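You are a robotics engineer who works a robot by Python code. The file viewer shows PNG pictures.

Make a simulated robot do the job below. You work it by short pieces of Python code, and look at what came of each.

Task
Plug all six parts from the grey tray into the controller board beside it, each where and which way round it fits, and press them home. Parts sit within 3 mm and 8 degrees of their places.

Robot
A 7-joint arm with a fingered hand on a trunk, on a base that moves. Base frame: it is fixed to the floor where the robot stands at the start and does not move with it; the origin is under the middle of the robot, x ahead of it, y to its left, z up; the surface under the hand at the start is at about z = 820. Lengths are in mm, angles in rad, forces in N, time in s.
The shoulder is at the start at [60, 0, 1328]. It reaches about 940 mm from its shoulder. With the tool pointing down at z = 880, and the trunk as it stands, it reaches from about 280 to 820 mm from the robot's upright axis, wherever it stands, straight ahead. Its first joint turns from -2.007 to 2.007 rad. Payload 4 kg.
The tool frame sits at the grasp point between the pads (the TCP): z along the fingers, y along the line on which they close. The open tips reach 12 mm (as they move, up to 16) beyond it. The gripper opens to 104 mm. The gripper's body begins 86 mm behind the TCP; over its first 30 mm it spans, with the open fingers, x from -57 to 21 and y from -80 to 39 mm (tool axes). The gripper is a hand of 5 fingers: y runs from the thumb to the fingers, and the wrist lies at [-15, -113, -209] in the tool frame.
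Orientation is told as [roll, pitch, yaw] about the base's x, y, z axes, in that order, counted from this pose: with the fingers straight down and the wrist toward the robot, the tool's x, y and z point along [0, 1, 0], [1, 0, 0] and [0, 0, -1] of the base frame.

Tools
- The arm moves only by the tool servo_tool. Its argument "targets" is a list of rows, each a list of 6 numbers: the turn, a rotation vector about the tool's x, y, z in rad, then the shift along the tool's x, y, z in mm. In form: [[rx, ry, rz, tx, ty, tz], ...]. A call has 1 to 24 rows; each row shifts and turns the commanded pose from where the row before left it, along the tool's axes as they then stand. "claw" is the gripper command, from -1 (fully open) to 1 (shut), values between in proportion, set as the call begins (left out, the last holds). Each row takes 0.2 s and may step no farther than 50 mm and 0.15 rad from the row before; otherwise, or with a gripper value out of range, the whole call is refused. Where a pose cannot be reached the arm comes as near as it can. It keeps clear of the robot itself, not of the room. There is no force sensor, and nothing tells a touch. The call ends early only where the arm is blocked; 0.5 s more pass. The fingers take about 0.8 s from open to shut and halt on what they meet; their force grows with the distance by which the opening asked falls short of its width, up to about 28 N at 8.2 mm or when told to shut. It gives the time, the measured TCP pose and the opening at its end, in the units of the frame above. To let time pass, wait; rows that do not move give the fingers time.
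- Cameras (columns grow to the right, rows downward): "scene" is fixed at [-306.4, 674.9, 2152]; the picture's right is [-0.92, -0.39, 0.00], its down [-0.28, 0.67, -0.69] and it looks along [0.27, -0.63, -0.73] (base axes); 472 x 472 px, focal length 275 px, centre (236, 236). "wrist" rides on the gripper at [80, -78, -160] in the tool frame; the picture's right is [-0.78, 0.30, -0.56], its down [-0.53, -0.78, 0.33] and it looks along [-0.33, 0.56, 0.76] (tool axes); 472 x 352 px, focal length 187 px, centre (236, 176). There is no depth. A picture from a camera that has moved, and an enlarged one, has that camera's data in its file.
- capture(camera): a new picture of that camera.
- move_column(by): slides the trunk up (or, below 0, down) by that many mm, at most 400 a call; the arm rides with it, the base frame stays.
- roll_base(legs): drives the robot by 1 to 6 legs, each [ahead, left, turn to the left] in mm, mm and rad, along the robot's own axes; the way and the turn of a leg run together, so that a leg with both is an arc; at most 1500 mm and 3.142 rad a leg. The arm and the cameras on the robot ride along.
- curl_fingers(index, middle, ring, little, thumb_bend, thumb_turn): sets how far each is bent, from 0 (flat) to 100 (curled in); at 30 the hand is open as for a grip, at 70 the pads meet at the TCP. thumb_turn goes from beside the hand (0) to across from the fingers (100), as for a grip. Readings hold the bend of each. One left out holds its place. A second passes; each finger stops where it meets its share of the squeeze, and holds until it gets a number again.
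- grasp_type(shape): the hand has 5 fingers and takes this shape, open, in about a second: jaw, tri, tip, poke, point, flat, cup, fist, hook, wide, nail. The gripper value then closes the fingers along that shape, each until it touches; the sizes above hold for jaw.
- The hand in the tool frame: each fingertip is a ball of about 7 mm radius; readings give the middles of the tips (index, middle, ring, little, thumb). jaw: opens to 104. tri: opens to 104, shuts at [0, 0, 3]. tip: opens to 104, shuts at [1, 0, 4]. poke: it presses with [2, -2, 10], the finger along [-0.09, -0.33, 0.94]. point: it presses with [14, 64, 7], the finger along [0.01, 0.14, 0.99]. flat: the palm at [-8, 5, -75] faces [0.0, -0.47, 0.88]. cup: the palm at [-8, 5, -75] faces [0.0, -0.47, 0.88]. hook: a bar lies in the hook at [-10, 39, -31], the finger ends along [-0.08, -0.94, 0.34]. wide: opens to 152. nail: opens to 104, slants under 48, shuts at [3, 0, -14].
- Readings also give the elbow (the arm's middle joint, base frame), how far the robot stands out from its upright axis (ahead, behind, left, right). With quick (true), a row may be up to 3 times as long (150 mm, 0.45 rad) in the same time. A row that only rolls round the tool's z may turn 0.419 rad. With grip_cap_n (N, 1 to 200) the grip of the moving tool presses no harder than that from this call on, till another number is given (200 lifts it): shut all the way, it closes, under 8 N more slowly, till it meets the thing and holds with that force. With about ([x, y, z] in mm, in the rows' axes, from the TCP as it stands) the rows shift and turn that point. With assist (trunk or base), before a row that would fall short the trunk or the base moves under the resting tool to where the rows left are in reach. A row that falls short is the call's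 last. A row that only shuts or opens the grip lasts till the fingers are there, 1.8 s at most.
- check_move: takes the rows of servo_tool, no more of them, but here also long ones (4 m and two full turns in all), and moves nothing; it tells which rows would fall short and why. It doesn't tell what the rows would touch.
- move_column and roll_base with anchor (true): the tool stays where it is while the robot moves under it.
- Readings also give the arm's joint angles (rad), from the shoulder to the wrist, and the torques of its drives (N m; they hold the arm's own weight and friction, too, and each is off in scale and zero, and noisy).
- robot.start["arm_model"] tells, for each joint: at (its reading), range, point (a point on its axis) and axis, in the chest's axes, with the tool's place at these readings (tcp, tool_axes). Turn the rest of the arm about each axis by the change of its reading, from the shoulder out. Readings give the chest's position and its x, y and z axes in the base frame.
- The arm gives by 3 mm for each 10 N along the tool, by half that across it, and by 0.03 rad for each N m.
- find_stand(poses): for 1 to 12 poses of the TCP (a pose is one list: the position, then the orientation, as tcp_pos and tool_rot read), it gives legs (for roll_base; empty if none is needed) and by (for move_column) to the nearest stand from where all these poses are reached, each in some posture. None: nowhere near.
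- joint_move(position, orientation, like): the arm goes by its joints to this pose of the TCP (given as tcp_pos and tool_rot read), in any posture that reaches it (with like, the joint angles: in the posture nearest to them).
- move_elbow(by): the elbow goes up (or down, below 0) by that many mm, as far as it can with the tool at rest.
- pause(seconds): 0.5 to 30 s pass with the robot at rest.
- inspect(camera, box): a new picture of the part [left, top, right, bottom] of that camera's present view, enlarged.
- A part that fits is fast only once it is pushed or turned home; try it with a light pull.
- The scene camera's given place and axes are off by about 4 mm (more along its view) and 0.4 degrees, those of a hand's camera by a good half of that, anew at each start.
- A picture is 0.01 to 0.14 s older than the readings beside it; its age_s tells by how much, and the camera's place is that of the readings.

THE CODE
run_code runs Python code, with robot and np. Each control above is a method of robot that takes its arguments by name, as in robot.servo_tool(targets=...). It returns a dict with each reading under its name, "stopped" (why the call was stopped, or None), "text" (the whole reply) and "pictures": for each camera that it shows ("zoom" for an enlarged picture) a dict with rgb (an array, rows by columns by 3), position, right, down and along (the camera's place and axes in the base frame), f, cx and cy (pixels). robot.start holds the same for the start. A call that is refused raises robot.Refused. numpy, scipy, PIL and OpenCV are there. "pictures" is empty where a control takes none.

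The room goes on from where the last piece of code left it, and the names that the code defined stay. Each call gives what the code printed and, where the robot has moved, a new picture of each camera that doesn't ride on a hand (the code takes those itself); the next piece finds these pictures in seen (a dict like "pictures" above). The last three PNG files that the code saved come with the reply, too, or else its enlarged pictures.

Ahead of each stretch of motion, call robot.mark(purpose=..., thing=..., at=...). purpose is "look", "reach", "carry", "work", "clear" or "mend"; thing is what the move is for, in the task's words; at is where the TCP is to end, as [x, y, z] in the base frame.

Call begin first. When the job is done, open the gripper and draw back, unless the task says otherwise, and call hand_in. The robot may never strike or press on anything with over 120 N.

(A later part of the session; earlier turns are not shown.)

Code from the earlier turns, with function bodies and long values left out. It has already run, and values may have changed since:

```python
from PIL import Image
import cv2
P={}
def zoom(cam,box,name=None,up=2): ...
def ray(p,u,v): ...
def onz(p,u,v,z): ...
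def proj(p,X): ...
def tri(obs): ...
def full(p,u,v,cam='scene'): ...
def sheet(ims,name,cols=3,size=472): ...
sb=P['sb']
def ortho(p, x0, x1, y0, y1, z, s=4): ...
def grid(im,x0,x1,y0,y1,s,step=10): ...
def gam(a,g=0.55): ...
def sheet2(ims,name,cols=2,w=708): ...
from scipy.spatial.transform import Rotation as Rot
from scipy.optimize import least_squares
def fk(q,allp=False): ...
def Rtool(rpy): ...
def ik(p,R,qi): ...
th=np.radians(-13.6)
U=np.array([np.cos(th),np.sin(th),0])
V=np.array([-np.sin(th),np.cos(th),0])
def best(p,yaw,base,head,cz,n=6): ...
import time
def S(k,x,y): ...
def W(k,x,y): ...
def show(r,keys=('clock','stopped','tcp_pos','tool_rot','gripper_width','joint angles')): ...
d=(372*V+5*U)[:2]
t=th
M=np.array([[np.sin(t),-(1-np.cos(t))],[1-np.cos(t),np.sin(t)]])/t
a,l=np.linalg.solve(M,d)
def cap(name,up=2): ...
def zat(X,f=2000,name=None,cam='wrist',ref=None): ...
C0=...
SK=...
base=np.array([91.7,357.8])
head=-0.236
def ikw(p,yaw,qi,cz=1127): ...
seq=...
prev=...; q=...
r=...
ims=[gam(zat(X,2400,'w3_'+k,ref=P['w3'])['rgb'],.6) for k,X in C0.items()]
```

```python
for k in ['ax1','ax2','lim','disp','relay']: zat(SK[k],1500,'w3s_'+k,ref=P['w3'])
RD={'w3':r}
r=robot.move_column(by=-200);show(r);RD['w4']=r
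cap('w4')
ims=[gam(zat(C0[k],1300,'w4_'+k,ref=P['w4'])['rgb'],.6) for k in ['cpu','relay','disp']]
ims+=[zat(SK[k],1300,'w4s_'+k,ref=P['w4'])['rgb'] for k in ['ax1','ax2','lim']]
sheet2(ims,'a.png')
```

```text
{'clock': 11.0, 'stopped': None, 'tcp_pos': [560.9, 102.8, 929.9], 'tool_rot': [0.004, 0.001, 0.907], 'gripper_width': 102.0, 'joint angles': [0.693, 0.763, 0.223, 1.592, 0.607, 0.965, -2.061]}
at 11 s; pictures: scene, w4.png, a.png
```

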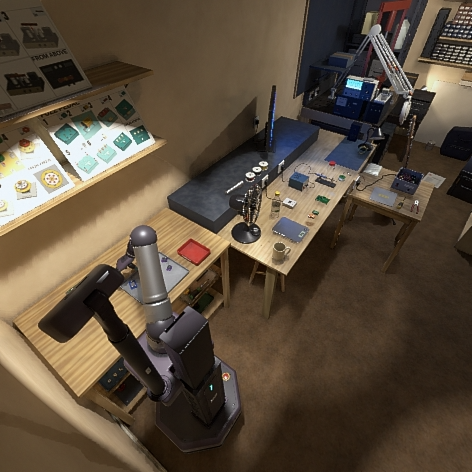

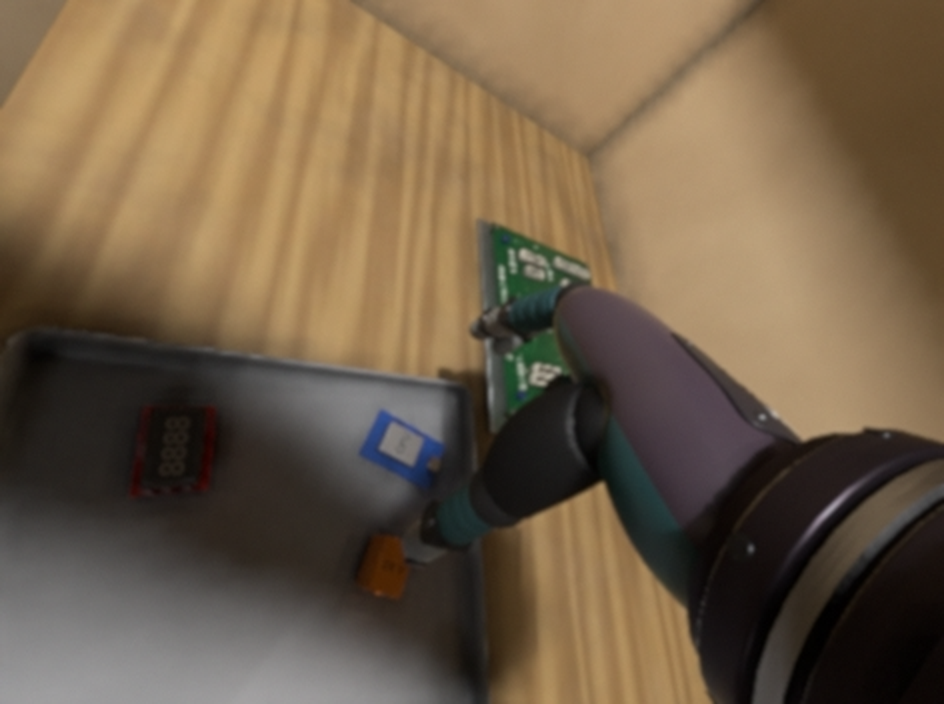

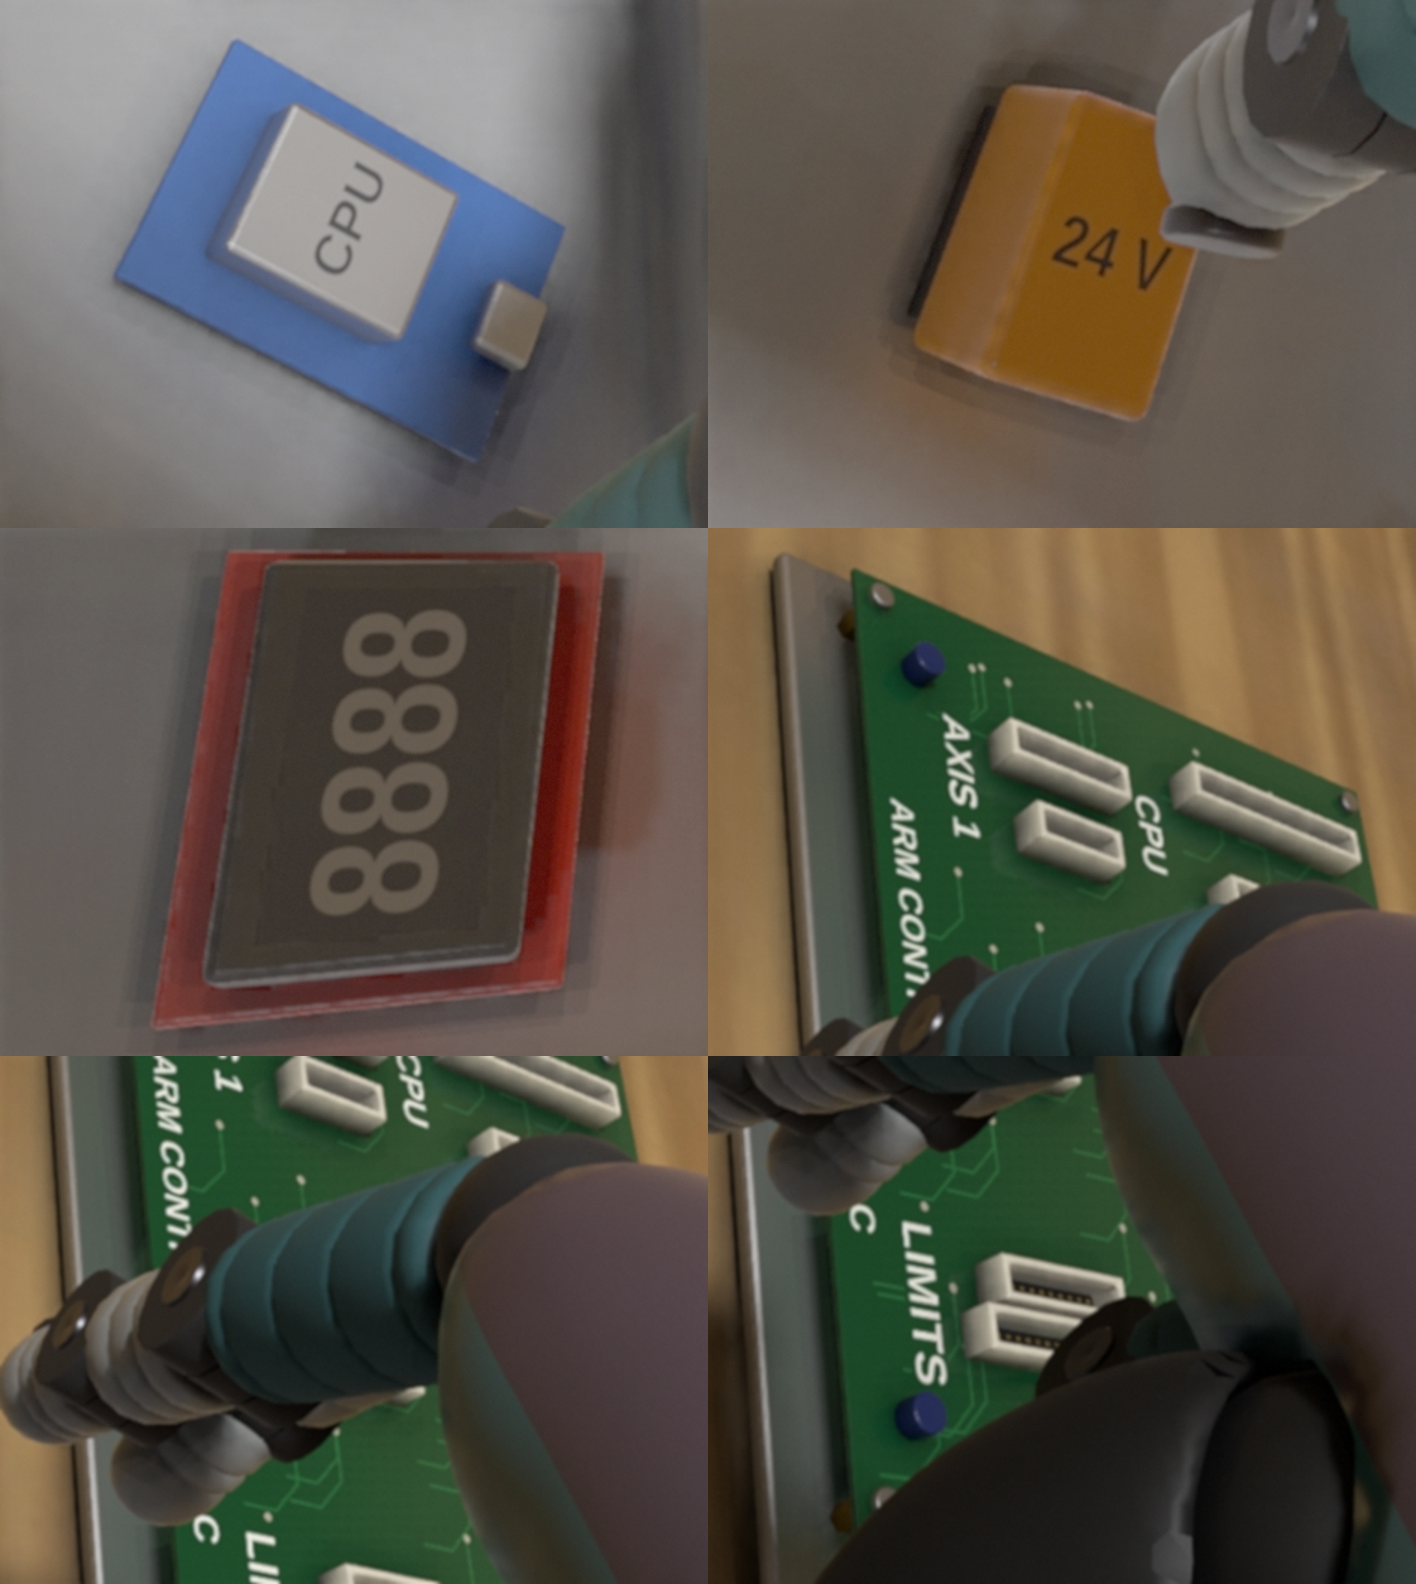

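```python
from scipy import ndimage as ndi
def vid(name):
    if name[0]=='s': return 'S'
    v=name.split('_')[0].rstrip('s'); return 'w0' if v=='w1' else v
CAL={'mount':np.zeros(6),'S':np.zeros(6)}
def applyc(p,d):
    R=np.stack([p['right'],p['down'],p['along']],1); u,_,vt=np.linalg.svd(R);R=u@vt
    R2=R@Rot.from_rotvec(d[3:]).as_matrix()
    q=dict(p);q['position']=p['position']+R@d[:3];q['right'],q['down'],q['along']=R2.T;return q
def C(name,cal=None):
    cal=cal or CAL;v=vid(name)
    return applyc(P[name],cal['S'] if v=='S' else cal['mount']+cal.get(v,0))
OBS=[]  # (point, picture, u, v, sigma)
def T(pt,name,x,y,sig=1.0): OBS.append((pt,name,(x%708)/1.5,(y%528)/1.5,sig))
def TS(pt,k,x,y): OBS.append((pt,'s_'+k,136+(x%500)*.4,136+(y%500)*.4,0.8))
for pt,s in zip(['c1','c2','c3','c4'],[(68,133),(317,31),(426,328),(174,433)]):TS(pt,'cpu',*s)
for n,L in {'w1_cpu':[(593,141),(683,364),(96,348),None],'w2_cpu':[(470,41),(648,283),(204,501),(11,243)],'w3_cpu':[(633,206),(493,488),(47,283),None],'w4_cpu':[(565,229),(476,461),(115,274),(236,40)]}.items():
    for pt,s in zip(['c1','c2','c3','c4'],L):
        if s:T(pt,n,*s)
TS('dFL','disp',1056,829);TS('dNL','disp',1230,935);TS('dNR','disp',1461,684)
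T('dFR','w2_disp',1382,1245);T('dNR','w2_disp',1205,1540);T('dNR','w3_disp',850,1568);T('dFR','w3_disp',1275,1519)
T('dNL','w4_disp',229,551);T('dFL','w4_disp',604,553);T('dFR','w4_disp',562,986);T('dNR','w4_disp',153,1026)
TS('l5','lim',1222,127);TS('l1','lim',1234,279)
for n,a,b in [('w1_lim',(177,713),(512,745)),('w2_lim',(270,783),(451,718)),('w3_lim',(283,667),(499,833))]:T('l1',n,*a);T('l5',n,*b)
for pt,s,a,b in [('a1',(142,821),(940,592),(914,678)),('a2',(379,807),(901,932),(985,933)),('a3',(393,669),(1220,966),(1149,887)),('a4',(155,688),(1245,641),(1079,638))]:
    TS(pt,'a',*s);T(pt,'w1_a',*a);T(pt,'w2_a',*b)
for pt,s,a,b in [('b1',None,(648,1262),(447,1182)),('b2',(641,830),(182,1107),(174,1181)),('b3',(814,852),(24,1376),(175,1412)),('b4',(891,663),(515,1524),(453,1404))]:
    if s:TS(pt,'b',*s)
    T(pt,'w1_b',*a);T(pt,'w2_b',*b)
# vias on the board, found in the scene picture
o=ortho(sb,650,890,50,330,837.5,4).astype(float)
g=o[...,0]; dog=ndi.gaussian_filter(g,2)-ndi.gaussian_filter(g,6)
mx=(dog==ndi.maximum_filter(dog,7))&(dog>12)
VIA=[]
for i,j in zip(*np.nonzero(mx)):
    ang=np.linspace(0,2*np.pi,24);ring=ndi.map_coordinates(g,[i+9*np.sin(ang),j+9*np.cos(ang)],order=1)
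    if ring.max()<75: VIA.append([890-i/4,330-j/4,837.5])
VIA=np.array(VIA);print(len(VIA))
def findvia(name,X,rad=2.0):
    p=C(name);uv=proj(p,X);H,Wd=p['rgb'].shape[:2]
    if not(12<uv[0]<Wd-12 and 12<uv[1]<H-12) or (X-p['position'])@p['along']<0:return None
    s=8;o=ortho(p,X[0]-5,X[0]+5,X[1]-5,X[1]+5,X[2],s).astype(float);g=o[...,0]
    d=ndi.gaussian_filter(g,4)-ndi.gaussian_filter(g,12)
    I,J=np.indices(g.shape);d[np.hypot(I-40,J-40)>rad*s]=-99
    i,j=np.unravel_index(d.argmax(),d.shape)
    if np.hypot(i-40,j-40)>rad*s-1.5:return None
    rr=np.hypot(I-i,J-j);ring=(rr>2.0*s)&(rr<2.5*s);bg=np.median(g[ring]);pk=g[rr<3].mean()
    if pk<1.6*bg+10 or g[ring].max()>bg+0.45*(pk-bg) or np.median(o[...,1][ring])<1.2*bg:return None
    w=np.clip(g-(bg+0.4*(pk-bg)),0,None)*(rr<2*s)
    ci,cj=(w*I).sum()/w.sum(),(w*J).sum()/w.sum()
    return proj(p,[X[0]+5-ci/s,X[1]+5-cj/s,X[2]])
PTS={}
def addvias(names,rad=2.0):
    global OBS
    OBS=[o for o in OBS if not(o[0].startswith('via') and o[1] in names)]
    for n in names:
        c=0
        for i,X in enumerate(VIA):
            uv=findvia(n,PTS.get('via%d'%i,X),rad)
            if uv is not None:OBS.append(('via%d'%i,n,uv[0],uv[1],0.6));c+=1
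        print(n,c,end='; ')
addvias(['sb0','sb1','sb2','sb3','w0_board']+[n for n in P if n[:3] in('w2s','w3s','w4s')],2.4)
def BA(verbose=True):
    from collections import defaultdict
    vs=defaultdict(set)
    for o in OBS:vs[o[0]].add(vid(o[1]))
    names=[k for k in vs if len(vs[k])>1];obs=[o for o in OBS if o[0] in names]
    views=sorted({vid(o[1]) for o in obs}-{'S'});keys=['mount','S']+views
    X0=[PTS[k] if k in PTS else tri([(C(o[1]),o[2],o[3]) for o in obs if o[0]==k])[0] for k in names]
    isv=np.array([k.startswith('via') for k in names])
    pr=np.concatenate([[2.3]*3+[.0042]*3,[4,4,8]+[.007]*3]+[[.3]*3+[.001]*3]*len(views))
    by=defaultdict(list)
    for o in obs:by[o[1]].append(o)
    G={n:(np.array([names.index(o[0]) for o in L]),np.array([o[2:4] for o in L]),np.array([o[4] for o in L])) for n,L in by.items()}
    nc=len(pr)
    def f(x):
        cal={k:(x[:nc]*pr)[6*i:6*i+6] for i,k in enumerate(keys)};X=x[nc:].reshape(-1,3)
        res=[]
        for n,(ix,uv,sg) in G.items():
            e=((proj(C(n,cal),X[ix])-uv)/sg[:,None]).ravel();res.append(e/(1+(e/3)**2)**.25)
        return np.concatenate(res+[x[:nc],(X[isv,2]-X[isv,2].mean())/.03])
    x0=np.r_[np.concatenate([CAL.get(k,np.zeros(6)) for k in keys])/pr,np.ravel(X0)]
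    s=least_squares(f,x0,method='lm');x=s.x
    cov=np.linalg.inv(s.jac.T@s.jac);sd=np.sqrt(np.diag(cov))
    for i,k in enumerate(keys):
        CAL[k]=(x[:nc]*pr)[6*i:6*i+6]
        if verbose:print(k,CAL[k][:3].round(2),(CAL[k][3:]*1e3).round(1),'sd',(sd[:nc]*pr)[6*i:6*i+3].round(2))
    for i,k in enumerate(names):
        PTS[k]=x[nc:].reshape(-1,3)[i]
        if verbose and not isv[i]:print(k,PTS[k].round(2),sd[nc:].reshape(-1,3)[i].round(2))
    print('rms',np.sqrt(np.mean(s.fun**2)).round(2),'via z',np.mean([PTS[k][2] for k in names if k[:3]=='via']).round(2))
print();BA()
```

```text
80
sb0 23; sb1 33; sb2 18; sb3 28; w0_board 14; w2s_cpu 1; w2s_disp 0; w2s_relay 0; w2s_ax1 1; w2s_ax2 0; w2s_lim 0; w3s_ax1 1; w3s_ax2 0; w3s_lim 0; w3s_disp 0; w3s_relay 0; w4s_ax1 1; w4s_ax2 0; w4s_lim 0; 
mount [ 0.94  1.01 -1.37] [1.1 1.4 2.1] sd [1.27 0.99 1.72]
S [-9.61  7.63 -9.11] [1.9 7.  8.5] sd [2.58 2.93 2.72]
w0 [-0.05 -0.39  0.12] [ 0.1 -0.1 -1.2] sd [0.29 0.29 0.28]
w2 [ 0.25  0.24 -0.24] [ 0.3 -0.6  0.9] sd [0.28 0.29 0.27]
w3 [ 0.19  0.31 -0.28] [-0.7  1.2 -0.4] sd [0.27 0.26 0.26]
w4 [-0.37 -0.14  0.39] [ 0.4 -0.5  0.8] sd [0.27 0.27 0.27]
c1 [604.13  95.65 832.52] [0.72 0.73 2.38]
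c2 [581.74  67.73 832.33] [0.69 0.71 2.36]
c3 [536.61 103.87 832.02] [0.63 0.65 2.36]
c4 [558.49 131.56 832.94] [0.73 0.67 2.43]
dFL [459.68 148.9  832.73] [0.56 0.6  2.35]
dNL [428.1  153.86 832.99] [0.53 0.58 2.33]
dNR [421.19 108.49 832.87] [0.53 0.55 2.34]
dFR [452.74 103.58 832.66] [0.55 0.57 2.46]
l5 [568.77 -87.26 848.02] [0.79 0.76 2.36]
l1 [550.63 -63.36 847.98] [0.74 0.73 2.35]
a1 [509.35 -99.57 833.65] [0.77 0.72 2.38]
a2 [ 477.88 -116.08  833.04] [0.76 0.71 2.38]
a3 [ 490.36 -139.85  833.58] [0.8  0.74 2.39]
a4 [ 521.79 -123.21  833.63] [0.81 0.75 2.39]
b1 [456.53 -93.34 833.15] [0.71 0.68 2.37]
b2 [448.97 -58.27 832.7 ] [0.66 0.65 2.35]
b3 [422.77 -64.1  832.84] [0.65 0.64 2.35]
b4 [430.55 -99.25 832.96] [0.7  0.67 2.36]
rms 0.65 via z 837.8
at 11 s; pictures: none, as the robot has not moved
```

```python
OBS=[o for o in OBS if not(o[0][:3]=='via' and o[1][:3] in('w2s','w3s','w4s'))]
for k in list(PTS):
    if k[:3]=='via':PTS.pop(k)
BA(False)
zb=np.mean([PTS[k][2] for k in PTS if k[:3]=='via'])
for i in range(len(VIA)):
    L=[o for o in OBS if o[0]=='via%d'%i]
    VIA[i]=onz(C(L[0][1]),L[0][2],L[0][3],zb) if L else onz(C('sb'),*proj(sb,VIA[i]),zb)
ims=[]
for n in ['sb1','w2s_ax2','w3s_ax2','w2s_disp']:
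    o=ortho(C(n),710,830,130,250,zb,5).copy()
    for X in VIA: cv2.circle(o,(int((250-X[1])*5),int((830-X[0])*5)),9,(255,0,0),1)
    ims.append(o)
sheet2(ims,'a.png',2,600)
```

```text
rms 0.42 via z 839.25
at 11 s; pictures: a.png
```

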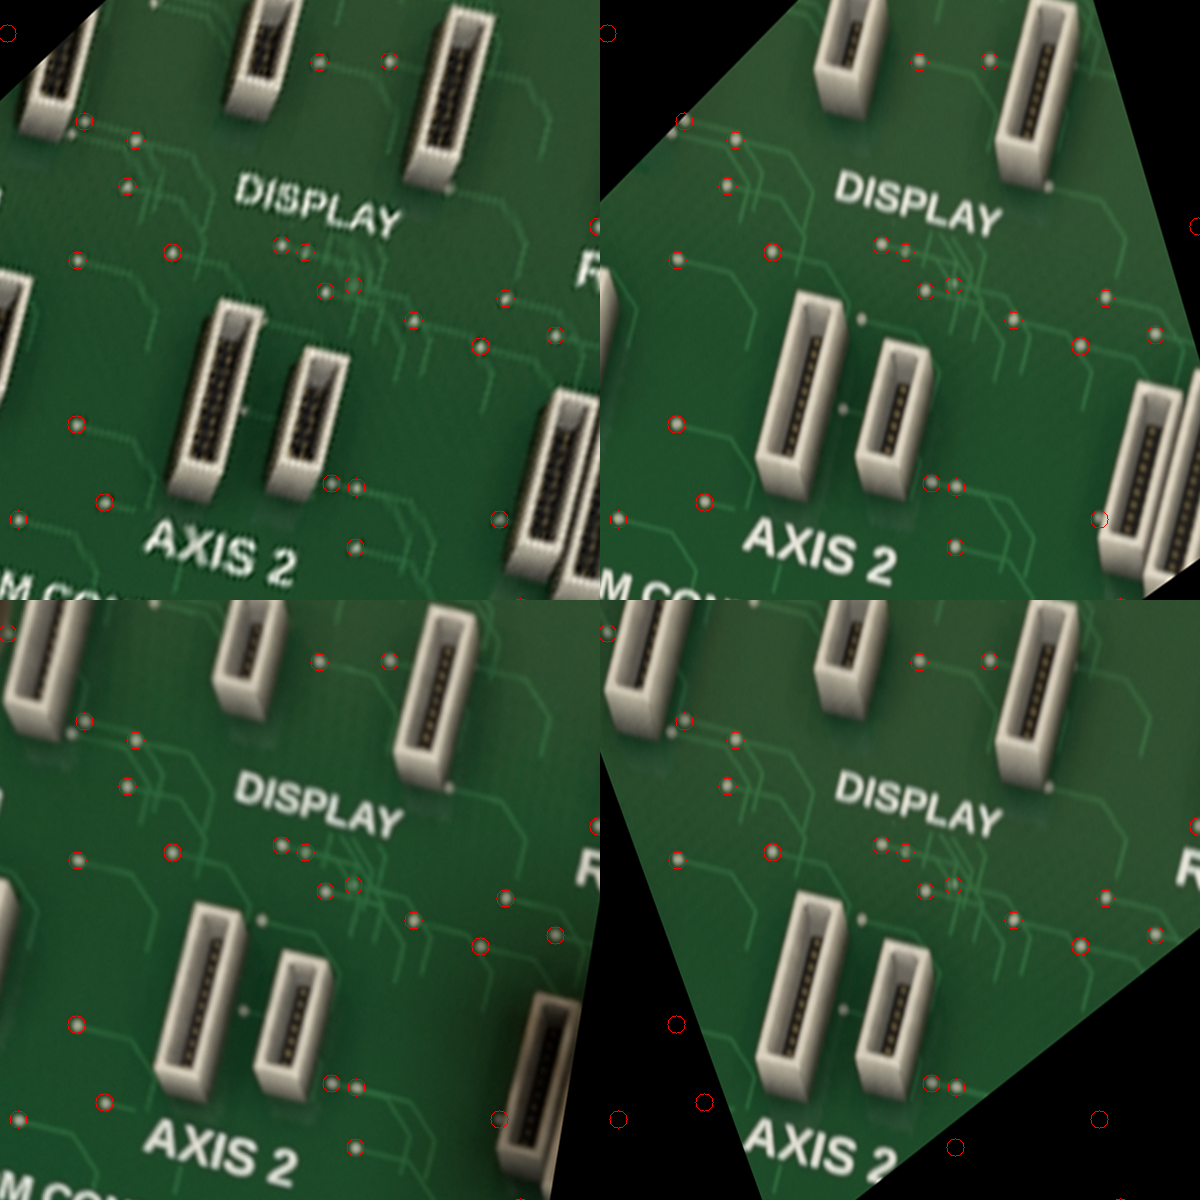

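```python
addvias(['w0_board']+[n for n in P if n[:3] in('w2s','w3s','w4s')],1.5);print()
t=time.time();BA();print(time.time()-t)
```

```text
w0_board 19; w2s_cpu 13; w2s_disp 24; w2s_relay 13; w2s_ax1 14; w2s_ax2 23; w2s_lim 15; w3s_ax1 15; w3s_ax2 30; w3s_lim 18; w3s_disp 29; w3s_relay 13; w4s_ax1 7; w4s_ax2 6; w4s_lim 5; 
mount [ 0.74  1.11 -0.81] [ 3.1 -0.4  0.6] sd [1.22 0.85 1.66]
S [-0.04  3.45 -2.63] [-1.5  0.5  9.9] sd [1.99 2.06 2.46]
w0 [ 0.03 -0.15 -0.09] [0.8 0.  0.5] sd [0.28 0.28 0.28]
w2 [-0.    0.1   0.04] [-0.8  0.  -0. ] sd [0.27 0.29 0.26]
w3 [ 0.3   0.35 -0.03] [-0.9  0.6 -0.6] sd [0.26 0.26 0.23]
w4 [-0.31 -0.29  0.06] [ 1.  -0.6  0.2] sd [0.27 0.26 0.25]
c1 [603.14  96.5  833.86] [0.64 0.62 2.28]
c2 [580.99  68.64 833.54] [0.63 0.6  2.27]
c3 [535.86 104.48 833.45] [0.57 0.56 2.27]
c4 [557.53 132.12 834.29] [0.65 0.58 2.34]
dFL [459.26 149.06 833.73] [0.5  0.51 2.29]
dNL [427.79 153.91 833.86] [0.48 0.49 2.27]
dNR [421.   108.71 833.47] [0.48 0.47 2.28]
dFR [452.48 103.93 833.04] [0.5  0.49 2.38]
l5 [568.79 -86.01 848.4 ] [0.71 0.65 2.26]
l1 [550.59 -62.2  848.48] [0.67 0.62 2.26]
a1 [509.5  -98.44 834.04] [0.7  0.61 2.28]
a2 [ 478.13 -114.99  833.33] [0.69 0.61 2.28]
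a3 [ 490.68 -138.71  833.77] [0.74 0.63 2.29]
a4 [ 522.01 -122.02  833.92] [0.74 0.64 2.29]
b1 [456.72 -92.34 833.63] [0.65 0.58 2.29]
b2 [449.07 -57.34 833.28] [0.61 0.55 2.27]
b3 [422.93 -63.23 833.41] [0.6  0.55 2.27]
b4 [430.81 -98.29 833.35] [0.64 0.57 2.28]
rms 0.29 via z 839.71
5.494526624679565
at 11 s; pictures: none, as the robot has not moved
```

```python
def pose(r): return np.array(r['tcp_pos'],float),Rtool(r['tool_rot'])
def ball(p,X,rad):
    d=X-p['position'];L=np.linalg.norm(d);d/=L;a=np.cross(d,[0,0,1.]);a/=np.linalg.norm(a);b=np.cross(d,a)
    t=np.linspace(0,2*np.pi,40)[:,None];return proj(p,X+rad/np.sqrt(1-(rad/L)**2)*(a*np.cos(t)+b*np.sin(t)))
def draw(p,polys,up=2,g=.6,col=(255,0,0)):
    im=cv2.resize(gam(p['rgb'],g),None,fx=up,fy=up,interpolation=cv2.INTER_CUBIC)
    for q in polys: cv2.polylines(im,[np.round((np.array(q)*up-.5)*16).astype(np.int32)],False,col,1,cv2.LINE_AA,4)
    return im
p0,Rt=pose(r);tips=np.array(r['fingertips']);print(tips)
ims=[]
for n,i in [('w4_idx',0),('w4_th',4)]:
    zat(p0+Rt@tips[i],1500,n,ref=P['w4']);p=C(n)
    ims.append(draw(p,[ball(p,p0+Rt@tips[j],7) for j in (0,1,4)]))
sheet2(ims,'a.png',1,944)
```

```text
[[  9.4  58.1   3.1]
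 [ -9.2  59.6   3.5]
 [-24.9  -7.2 -55.6]
 [-36.4  -9.1 -60.5]
 [ -0.1 -60.    1.8]]
at 11 s; pictures: a.png
```

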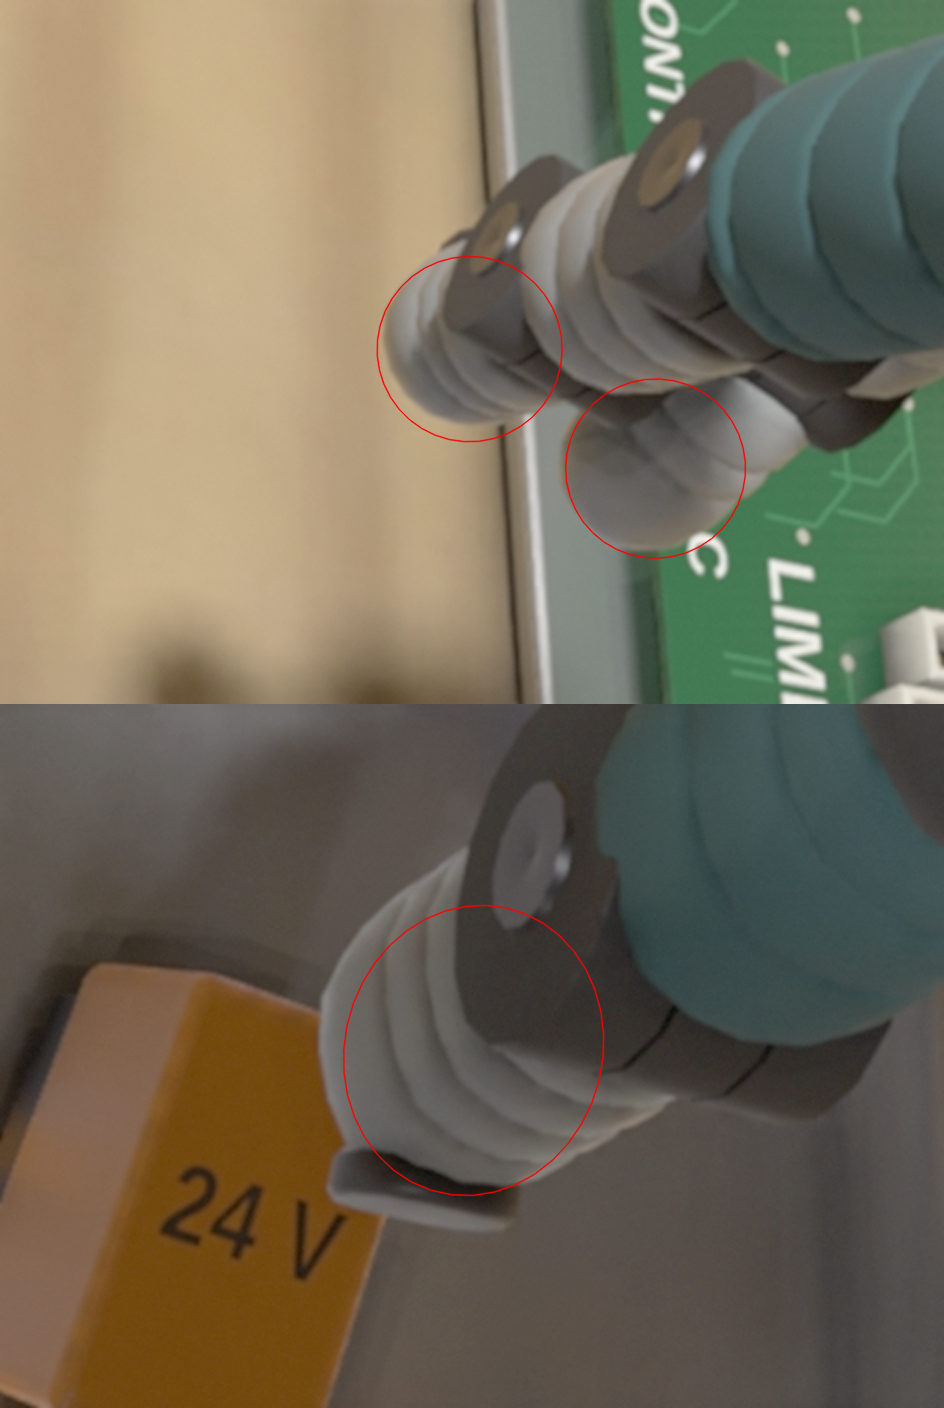

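```python
FIX=[('w4_idx',p0+Rt@tips[0],(235,169),4.),('w4_idx',p0+Rt@tips[1],(326,230.5),4.),('w4_th',p0+Rt@tips[4],(231,168),7.)]
from collections import defaultdict
def BA(verbose=True):
    vs=defaultdict(set)
    for o in OBS:vs[o[0]].add(vid(o[1]))
    names=[k for k in vs if len(vs[k])>1];obs=[o for o in OBS if o[0] in names]
    views=sorted({vid(o[1]) for o in obs}-{'S'});keys=['mount','S']+views
    X0=[PTS[k] if k in PTS else tri([(C(o[1]),o[2],o[3]) for o in obs if o[0]==k])[0] for k in names]
    isv=np.array([k.startswith('via') for k in names])
    pr=np.concatenate([[2.3]*3+[.0042]*3,[4,4,8]+[.007]*3]+[[.3]*3+[.001]*3]*len(views))
    by=defaultdict(list)
    for o in obs:by[o[1]].append(o)
    G={n:(np.array([names.index(o[0]) for o in L]),np.array([o[2:4] for o in L]),np.array([o[4] for o in L])) for n,L in by.items()}
    nc=len(pr)
    def f(x):
        cal={k:(x[:nc]*pr)[6*i:6*i+6] for i,k in enumerate(keys)};X=x[nc:].reshape(-1,3)
        res=[]
        for n,(ix,uv,sg) in G.items():
            e=((proj(C(n,cal),X[ix])-uv)/sg[:,None]).ravel();res.append(e/(1+(e/3)**2)**.25)
        for n,Y,uv,sg in FIX: res.append((proj(applyc(P[n],cal['mount']),Y)-uv)/sg)
        return np.concatenate(res+[x[:nc],(X[isv,2]-X[isv,2].mean())/.03])
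    x0=np.r_[np.concatenate([CAL.get(k,np.zeros(6)) for k in keys])/pr,np.ravel(X0)]
    s=least_squares(f,x0,method='lm');x=s.x
    cov=np.linalg.inv(s.jac.T@s.jac);sd=np.sqrt(np.diag(cov))
    for i,k in enumerate(keys):
        CAL[k]=(x[:nc]*pr)[6*i:6*i+6]
        if verbose:print(k,CAL[k][:3].round(2),(CAL[k][3:]*1e3).round(1),'sd',(sd[:nc]*pr)[6*i:6*i+3].round(2))
    for i,k in enumerate(names):
        PTS[k]=x[nc:].reshape(-1,3)[i]
        if verbose and not isv[i]:print(k,PTS[k].round(2),end=' ')
    global zb
    zb=np.mean([PTS[k][2] for k in names if k[:3]=='via'])
    print('\nrms',np.sqrt(np.mean(s.fun**2)).round(2),'via z',zb.round(2))
    for i in range(len(VIA)):
        if 'via%d'%i in names: VIA[i]=PTS['via%d'%i]
BA()
def orthoF(p,c,ang,hu,hv,s=8):
    eu=np.array([np.cos(ang),np.sin(ang),0]);ev=np.array([-np.sin(ang),np.cos(ang),0])
    a=hu-(np.arange(int(2*hu*s))+.5)/s;b=hv-(np.arange(int(2*hv*s))+.5)/s
    X=np.array(c,float)+a[:,None,None]*eu+b[None,:,None]*ev
    uv=proj(p,X).astype(np.float32)
    return cv2.remap(p['rgb'],uv[...,0]-.5,uv[...,1]-.5,cv2.INTER_CUBIC)
ims=[orthoF(C(n),[756,263,zb+7],th,22,22,11) for n in ['sb0','w2s_ax1','w3s_ax1','w4s_ax1']]
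sheet2(ims,'a.png',2,484)
```

```text
mount [ 0.53  1.27 -0.42] [ 3.2 -0.4  0.5] sd [0.38 0.37 0.71]
S [ 0.05  3.66 -2.39] [-1.6  0.4  9.8] sd [1.97 1.66 1.98]
w0 [ 0.03 -0.16 -0.08] [0.9 0.1 0.5] sd [0.28 0.28 0.28]
w2 [-0.01  0.09  0.04] [-0.8 -0.  -0. ] sd [0.26 0.26 0.24]
w3 [ 0.29  0.35 -0.04] [-0.9  0.6 -0.6] sd [0.26 0.25 0.22]
w4 [-0.32 -0.28  0.06] [ 1.  -0.7  0.3] sd [0.26 0.25 0.25]
c1 [603.19  96.5  833.34] c2 [581.05  68.64 833.02] c3 [535.9  104.47 832.93] c4 [557.58 132.12 833.77] dFL [459.29 149.05 833.21] dNL [427.81 153.89 833.34] dNR [421.03 108.69 832.96] dFR [452.52 103.91 832.51] l5 [568.86 -86.04 847.88] l1 [550.65 -62.22 847.96] a1 [509.56 -98.47 833.52] a2 [ 478.19 -115.03  832.81] a3 [ 490.74 -138.75  833.25] a4 [ 522.08 -122.05  833.39] b1 [456.77 -92.38 833.11] b2 [449.12 -57.38 832.76] b3 [422.98 -63.27 832.89] b4 [430.86 -98.34 832.83] 
rms 0.29 via z 839.18
at 11 s; pictures: a.png
```

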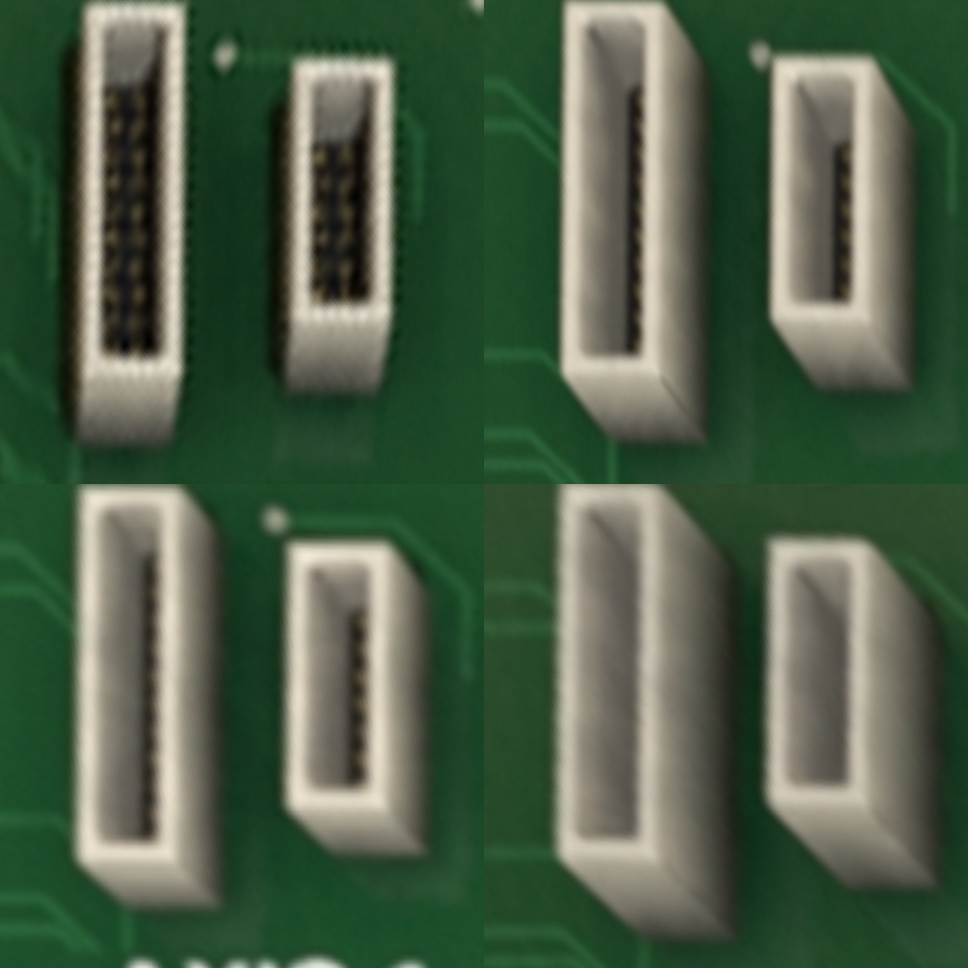

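```python
def frame(c,yaw,rx=0,ry=0):
    return np.array(c,float),Rot.from_euler('z',yaw).as_matrix()@Rot.from_rotvec([rx,ry,0]).as_matrix()
def sil(cam,F,cen,half,rad=0.):
    # silhouette edges of a rounded box: (key,A,B,outward normal)
    o,R=F;cen=np.array(cen,float);h=np.array(half,float)-rad;cl=R.T@(cam-o)-cen;out=[]
    for a in range(3):
        b,c=(a+1)%3,(a+2)%3
        for sb_ in(-1,1):
            for sc in(-1,1):
                if (sb_*cl[b]>h[b])!=(sc*cl[c]>h[c]):
                    A=np.zeros(3);A[b]=sb_*h[b];A[c]=sc*h[c];B=A.copy();A[a]=-h[a];B[a]=h[a]
                    n=np.cross(B-A,A-cl);n/=np.linalg.norm(n)
                    if n[b]*sb_+n[c]*sc<0:n=-n
                    out.append(((a,sb_,sc),o+R@(cen+A+rad*n),o+R@(cen+B+rad*n),R@n))
    return out
def score(rgb,kind):
    a=ndi.gaussian_filter(rgb.astype(float),(0.8,0.8,0));r,g,b=a[...,0],a[...,1],a[...,2]
    return {'blue':b-r,'red':r-(g+b)/2,'purple':(r+b)/2-g,'orange':r-b,'green':g-(r+b)/2,'white':r,'dark':-(r+g+b)/3}[kind]
def edgefit(model,x0,sd,names,rads=(1.5,0.8,0.5),step=1.5,minc=5,getp=None,verbose=True):
    getp=getp or C;x=np.array(x0,float);x0=x.copy();sd=np.array(sd,float);ps={n:getp(n) for n in names};SC={}
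    free=sd>0
    for rad in rads:
        M={n:[] for n in names}
        for n,p in ps.items():
            H,Wd=p['rgb'].shape[:2]
            for key,A,B,N,kind in model(x,p['position']):
                if (n,kind) not in SC:SC[n,kind]=score(p['rgb'],kind)
                L=np.linalg.norm(B-A)
                if L<3:continue
                for s in np.linspace(1.2/L,1-1.2/L,max(2,int(L/step))):
                    X=A+s*(B-A);d=np.arange(-rad-.3,rad+.31,.04);tt=np.linspace(-.5,.5,5)
                    uv=proj(p,X+d[:,None,None]*N+tt[None,:,None]*(B-A)/L)
                    if uv.min()<1 or uv[...,0].max()>Wd-1 or uv[...,1].max()>H-1:continue
                    pr=ndi.map_coordinates(SC[n,kind],[uv[...,1]-.5,uv[...,0]-.5],order=1).mean(1)
                    gr=-ndi.gaussian_filter1d(pr,3,order=1,mode='nearest');i=gr[7:-7].argmax()+7
                    if i in(7,len(d)-8) or pr[max(0,i-12)]-pr[min(len(d)-1,i+12)]<minc:continue
                    M[n].append((key,proj(p,X+d[i]*N)))
        def f(y,flat=True):
            xx=x0.copy();xx[free]=y;res=[]
            for n,p in ps.items():
                E={k:(A,B,N) for k,A,B,N,_ in model(xx,p['position'])}
                if not M[n]:continue
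                D=RAY[n]
                A=np.array([E.get(k,E0[n][k])[0] for k,_ in M[n]]);B=np.array([E.get(k,E0[n][k])[1] for k,_ in M[n]])
                nn=np.cross(D,B-A);nn/=np.linalg.norm(nn,axis=1)[:,None]
                res.append(((A-p['position'])*nn).sum(1)/.12)
            e=np.concatenate(res)
            if not flat:return e*.12
            return np.r_[np.sign(e)*np.sqrt(np.log1p(e**2)),(y-x0[free])/sd[free]]
        RAY={n:np.array([ray(ps[n],*uv) for _,uv in M[n]]) for n in names}
        E0={n:{k:(A,B,N) for k,A,B,N,_ in model(x,ps[n]['position'])} for n in names}
        s=least_squares(f,x[free],x_scale=np.minimum(sd[free],1),method='trf',max_nfev=40,diff_step=None);x[free]=s.x
    e=f(x[free],False)
    if verbose:print('n',len(e),'med',np.median(abs(e)).round(3),'x',x.round(3).tolist())
    return x,M
def overlay(p,segs,M=None,up=2,g=.6):
    im=draw(p,[proj(p,np.array([s[1],s[2]])) for s in segs],up,g)
    for _,uv in M or []:cv2.circle(im,(int(uv[0]*up),int(uv[1]*up)),1,(255,255,0),-1)
    return im
def sockm(x,cam):
    # x: cx,cy,ztop,yaw,spacing,len left,len right,outer width,wall
    o,R=frame(x[:3],x[3]);cl=R.T@(cam-o);out=[]
    for j,(vc,L) in enumerate([(x[4]/2,x[5]),(-x[4]/2,x[6])]):
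        for inner in(0,1):
            h=np.array([L/2,x[7]/2])-inner*x[8];c=np.array([0,vc])
            for a in(0,1):
                for sg in(-1,1):
                    nrm=np.zeros(3);nrm[a]=sg*(-1 if inner else 1)
                    A=np.zeros(3);A[:2]=c;A[a]+=sg*h[a];B=A.copy();A[1-a]-=h[1-a];B[1-a]+=h[1-a]
                    if (cl-A)@nrm/np.linalg.norm(cl-A)<0.03:
                        n=np.cross(B-A,A-cl);n/=np.linalg.norm(n);n*=np.sign(n@nrm)
                        out.append(((j,inner,a,sg),o+R@A,o+R@B,R@n,'white'))
    return out
SP={'cpu':[821.5,251.5,28,57,42],'disp':[807,180,39,21,31],'relay':[792,112,14,29,19],'ax1':[756,263,19,34,24],'ax2':[740,199,19,34,24],'lim':[726,135,9.5,32,42]}
SV={'cpu':['sb3','w2s_cpu'],'disp':['sb1','w2s_disp','w3s_disp'],'relay':['sb2','w2s_relay','w3s_relay','w0_board'],'ax1':['sb0','w2s_ax1','w3s_ax1','w4s_ax1'],'ax2':['sb1','w2s_ax2','w3s_ax2','w0_board'],'lim':['sb2','w2s_lim','w3s_lim','w0_board']}
SOCK={};ims=[]
for k,s in SP.items():
    c=onz(C('sb'),*proj(sb,[s[0],s[1],846]),zb+7.8)
    x,M=edgefit(sockm,[c[0],c[1],zb+7.8,th,s[2],s[3],s[4],9.3,1.9],[3,3,.5,.03,2,2,2,.3,.3],SV[k],rads=(1.6,1.2,0.7,0.5),minc=10)
    SOCK[k]=x;n='w2s_'+k;p=C(n);ims.append(overlay(p,sockm(x,p['position']),M[n],g=1))
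sheet2(ims,'a.png')
```

```text
n 286 med 0.037 x [826.358, 250.989, 846.872, -0.246, 27.995, 56.018, 42.021, 9.023, 1.709]
n 234 med 0.04 x [812.004, 180.454, 846.601, -0.246, 37.982, 20.236, 30.256, 9.216, 1.879]
n 279 med 0.043 x [794.69, 112.641, 847.145, -0.246, 13.993, 28.039, 17.977, 8.973, 1.69]
n 356 med 0.039 x [760.22, 262.469, 846.877, -0.247, 18.995, 34.096, 24.145, 9.075, 1.721]
n 342 med 0.04 x [744.289, 199.435, 847.366, -0.246, 18.96, 33.798, 23.86, 8.826, 1.465]
n 436 med 0.078 x [728.635, 136.463, 847.0, -0.245, 10.463, 32.089, 42.126, 8.961, 1.755]
at 11 s; pictures: a.png
```

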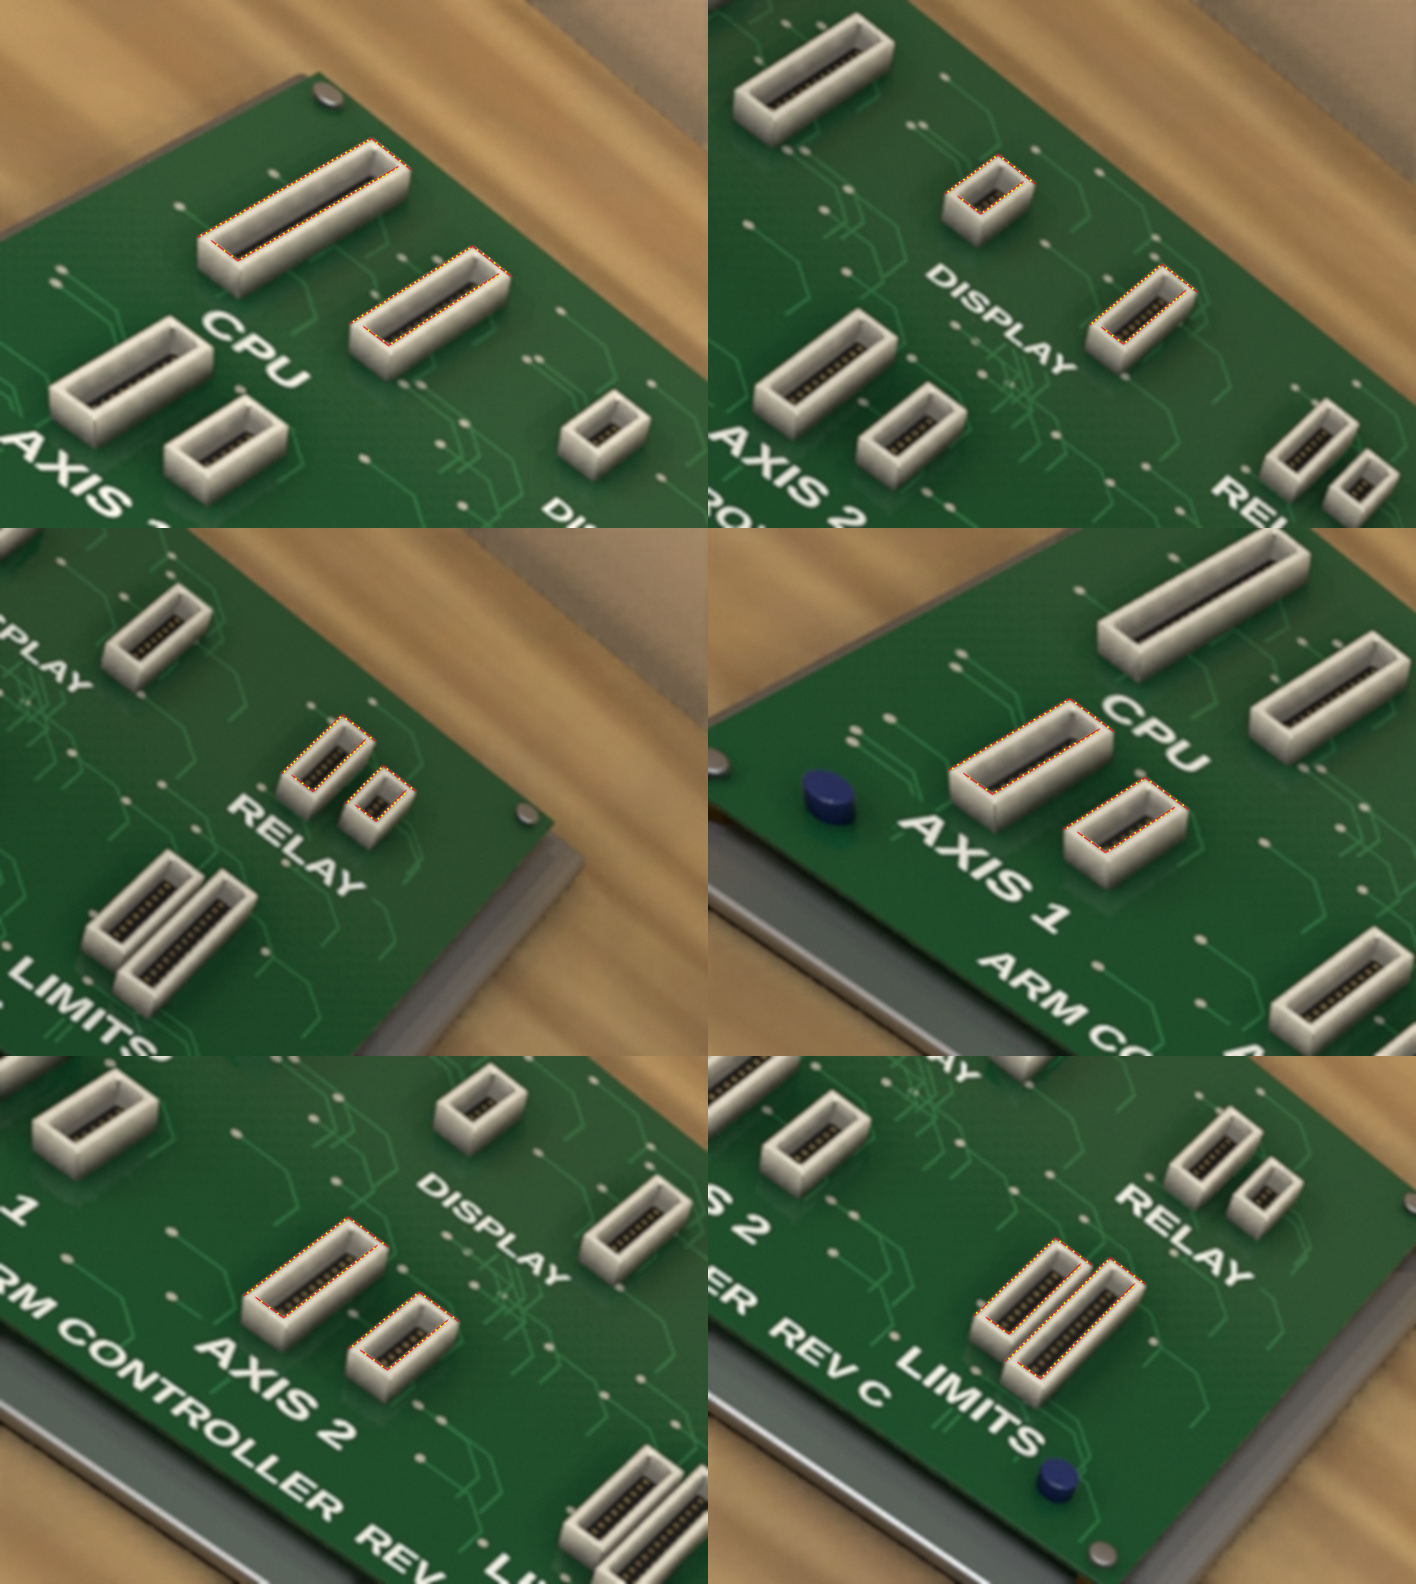

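```python
DIM={'cpu':[28,56,42],'disp':[38,20,30],'relay':[14,28,18],'ax1':[19,34,24],'ax2':[19,34,24],'lim':[10.5,32,42]}
def fitsocks():
    for k in SOCK:
        x=SOCK[k];SOCK[k],_=edgefit(sockm,[x[0],x[1],zb+7.8,x[3]]+DIM[k]+[9.0,1.7],[3,3,0,.03,0,0,0,0,0],SV[k],rads=(0.8,0.5),minc=10)
fitsocks()
KIND={'cpu':'blue','disp':'red','a':'purple','b':'purple','relay':'orange','lim':'green'}
def partm(k):
    # x: cx,cy,z of underside,yaw(up),rx,ry,length(up),width,height,radius
    def m(x,cam):
        F=frame(x[:3],x[3],x[4],x[5])
        return [e+(KIND[k],) for e in sil(cam,F,[0,0,x[8]/2],x[6:9]/2,x[9])]
    return m
PI={'cpu':[569.4,100.4,831.5,np.radians(141.8),0,0,57,35,1.6,0],
'disp':[440.2,128.9,831.5,np.radians(171.4),0,0,32,45.7,1.6,0],
'a':[500.1,-118.6,831.5,np.radians(28),0,0,35.5,26.7,1.6,0],
'b':[440,-77.8,831.5,np.radians(-77.5),0,0,35.8,26.7,1.6,0],
'relay':[537,35.3,831.5,np.radians(54.4),0,0,29,21,25,1.2],
'lim':[557,-76.2,831.5,np.radians(-52.6),0,0,42,16,16,1.2]}
PV={'cpu':['s_cpu','w1_cpu','w2_cpu','w3_cpu','w4_cpu'],'disp':['s_disp','w2_disp','w3_disp','w4_disp'],'a':['s_a','w1_a','w2_a'],'b':['s_b','w1_b','w2_b'],'relay':['s_relay','w1_relay','w2_relay','w3_relay','w4_relay'],'lim':['s_lim','w1_lim','w2_lim','w3_lim']}
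PART={};ims=[]
for k in PI:
    big=k in('relay','lim')
    x,M=edgefit(partm(k),PI[k],[2,2,1,.05,0,0,2,2,2 if big else .3,.5 if big else 0],PV[k],rads=(2,1.5,.8,.5) if big else (1.2,.8,.5),minc=10)
    PART[k]=x;n='w2_'+k;p=C(n);ims.append(overlay(p,partm(k)(x,p['position']),M[n],g=.8))
sheet2(ims,'a.png')
```

```text
n 284 med 0.04 x [826.261, 250.989, 846.984, -0.246, 28.0, 56.0, 42.0, 9.0, 1.7]
n 231 med 0.04 x [811.737, 180.472, 846.984, -0.246, 38.0, 20.0, 30.0, 9.0, 1.7]
n 288 med 0.043 x [794.836, 112.625, 846.984, -0.247, 14.0, 28.0, 18.0, 9.0, 1.7]
n 352 med 0.041 x [760.142, 262.45, 846.984, -0.247, 19.0, 34.0, 24.0, 9.0, 1.7]
n 348 med 0.042 x [744.468, 199.451, 846.984, -0.246, 19.0, 34.0, 24.0, 9.0, 1.7]
n 440 med 0.081 x [728.683, 136.463, 846.984, -0.245, 10.5, 32.0, 42.0, 9.0, 1.7]
n 541 med 0.045 x [569.515, 100.476, 833.04, 2.472, 0.0, 0.0, 57.91, 35.88, 0.303, 0.0]
n 336 med 0.038 x [440.133, 128.806, 833.067, 2.992, 0.0, 0.0, 32.058, 46.126, 0.129, 0.0]
n 206 med 0.044 x [500.153, -118.517, 832.514, 0.481, 0.0, 0.0, 35.678, 26.924, 1.015, 0.0]
n 198 med 0.039 x [439.84, -77.804, 832.568, -1.352, 0.0, 0.0, 35.83, 26.823, 0.99, 0.0]
n 414 med 0.046 x [536.93, 35.026, 832.087, 0.955, 0.0, 0.0, 28.694, 20.842, 24.5, 1.228]
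n 325 med 0.051 x [558.072, -75.351, 831.771, -0.918, 0.0, 0.0, 41.631, 16.63, 15.803, 1.153]
at 11 s; pictures: a.png
```

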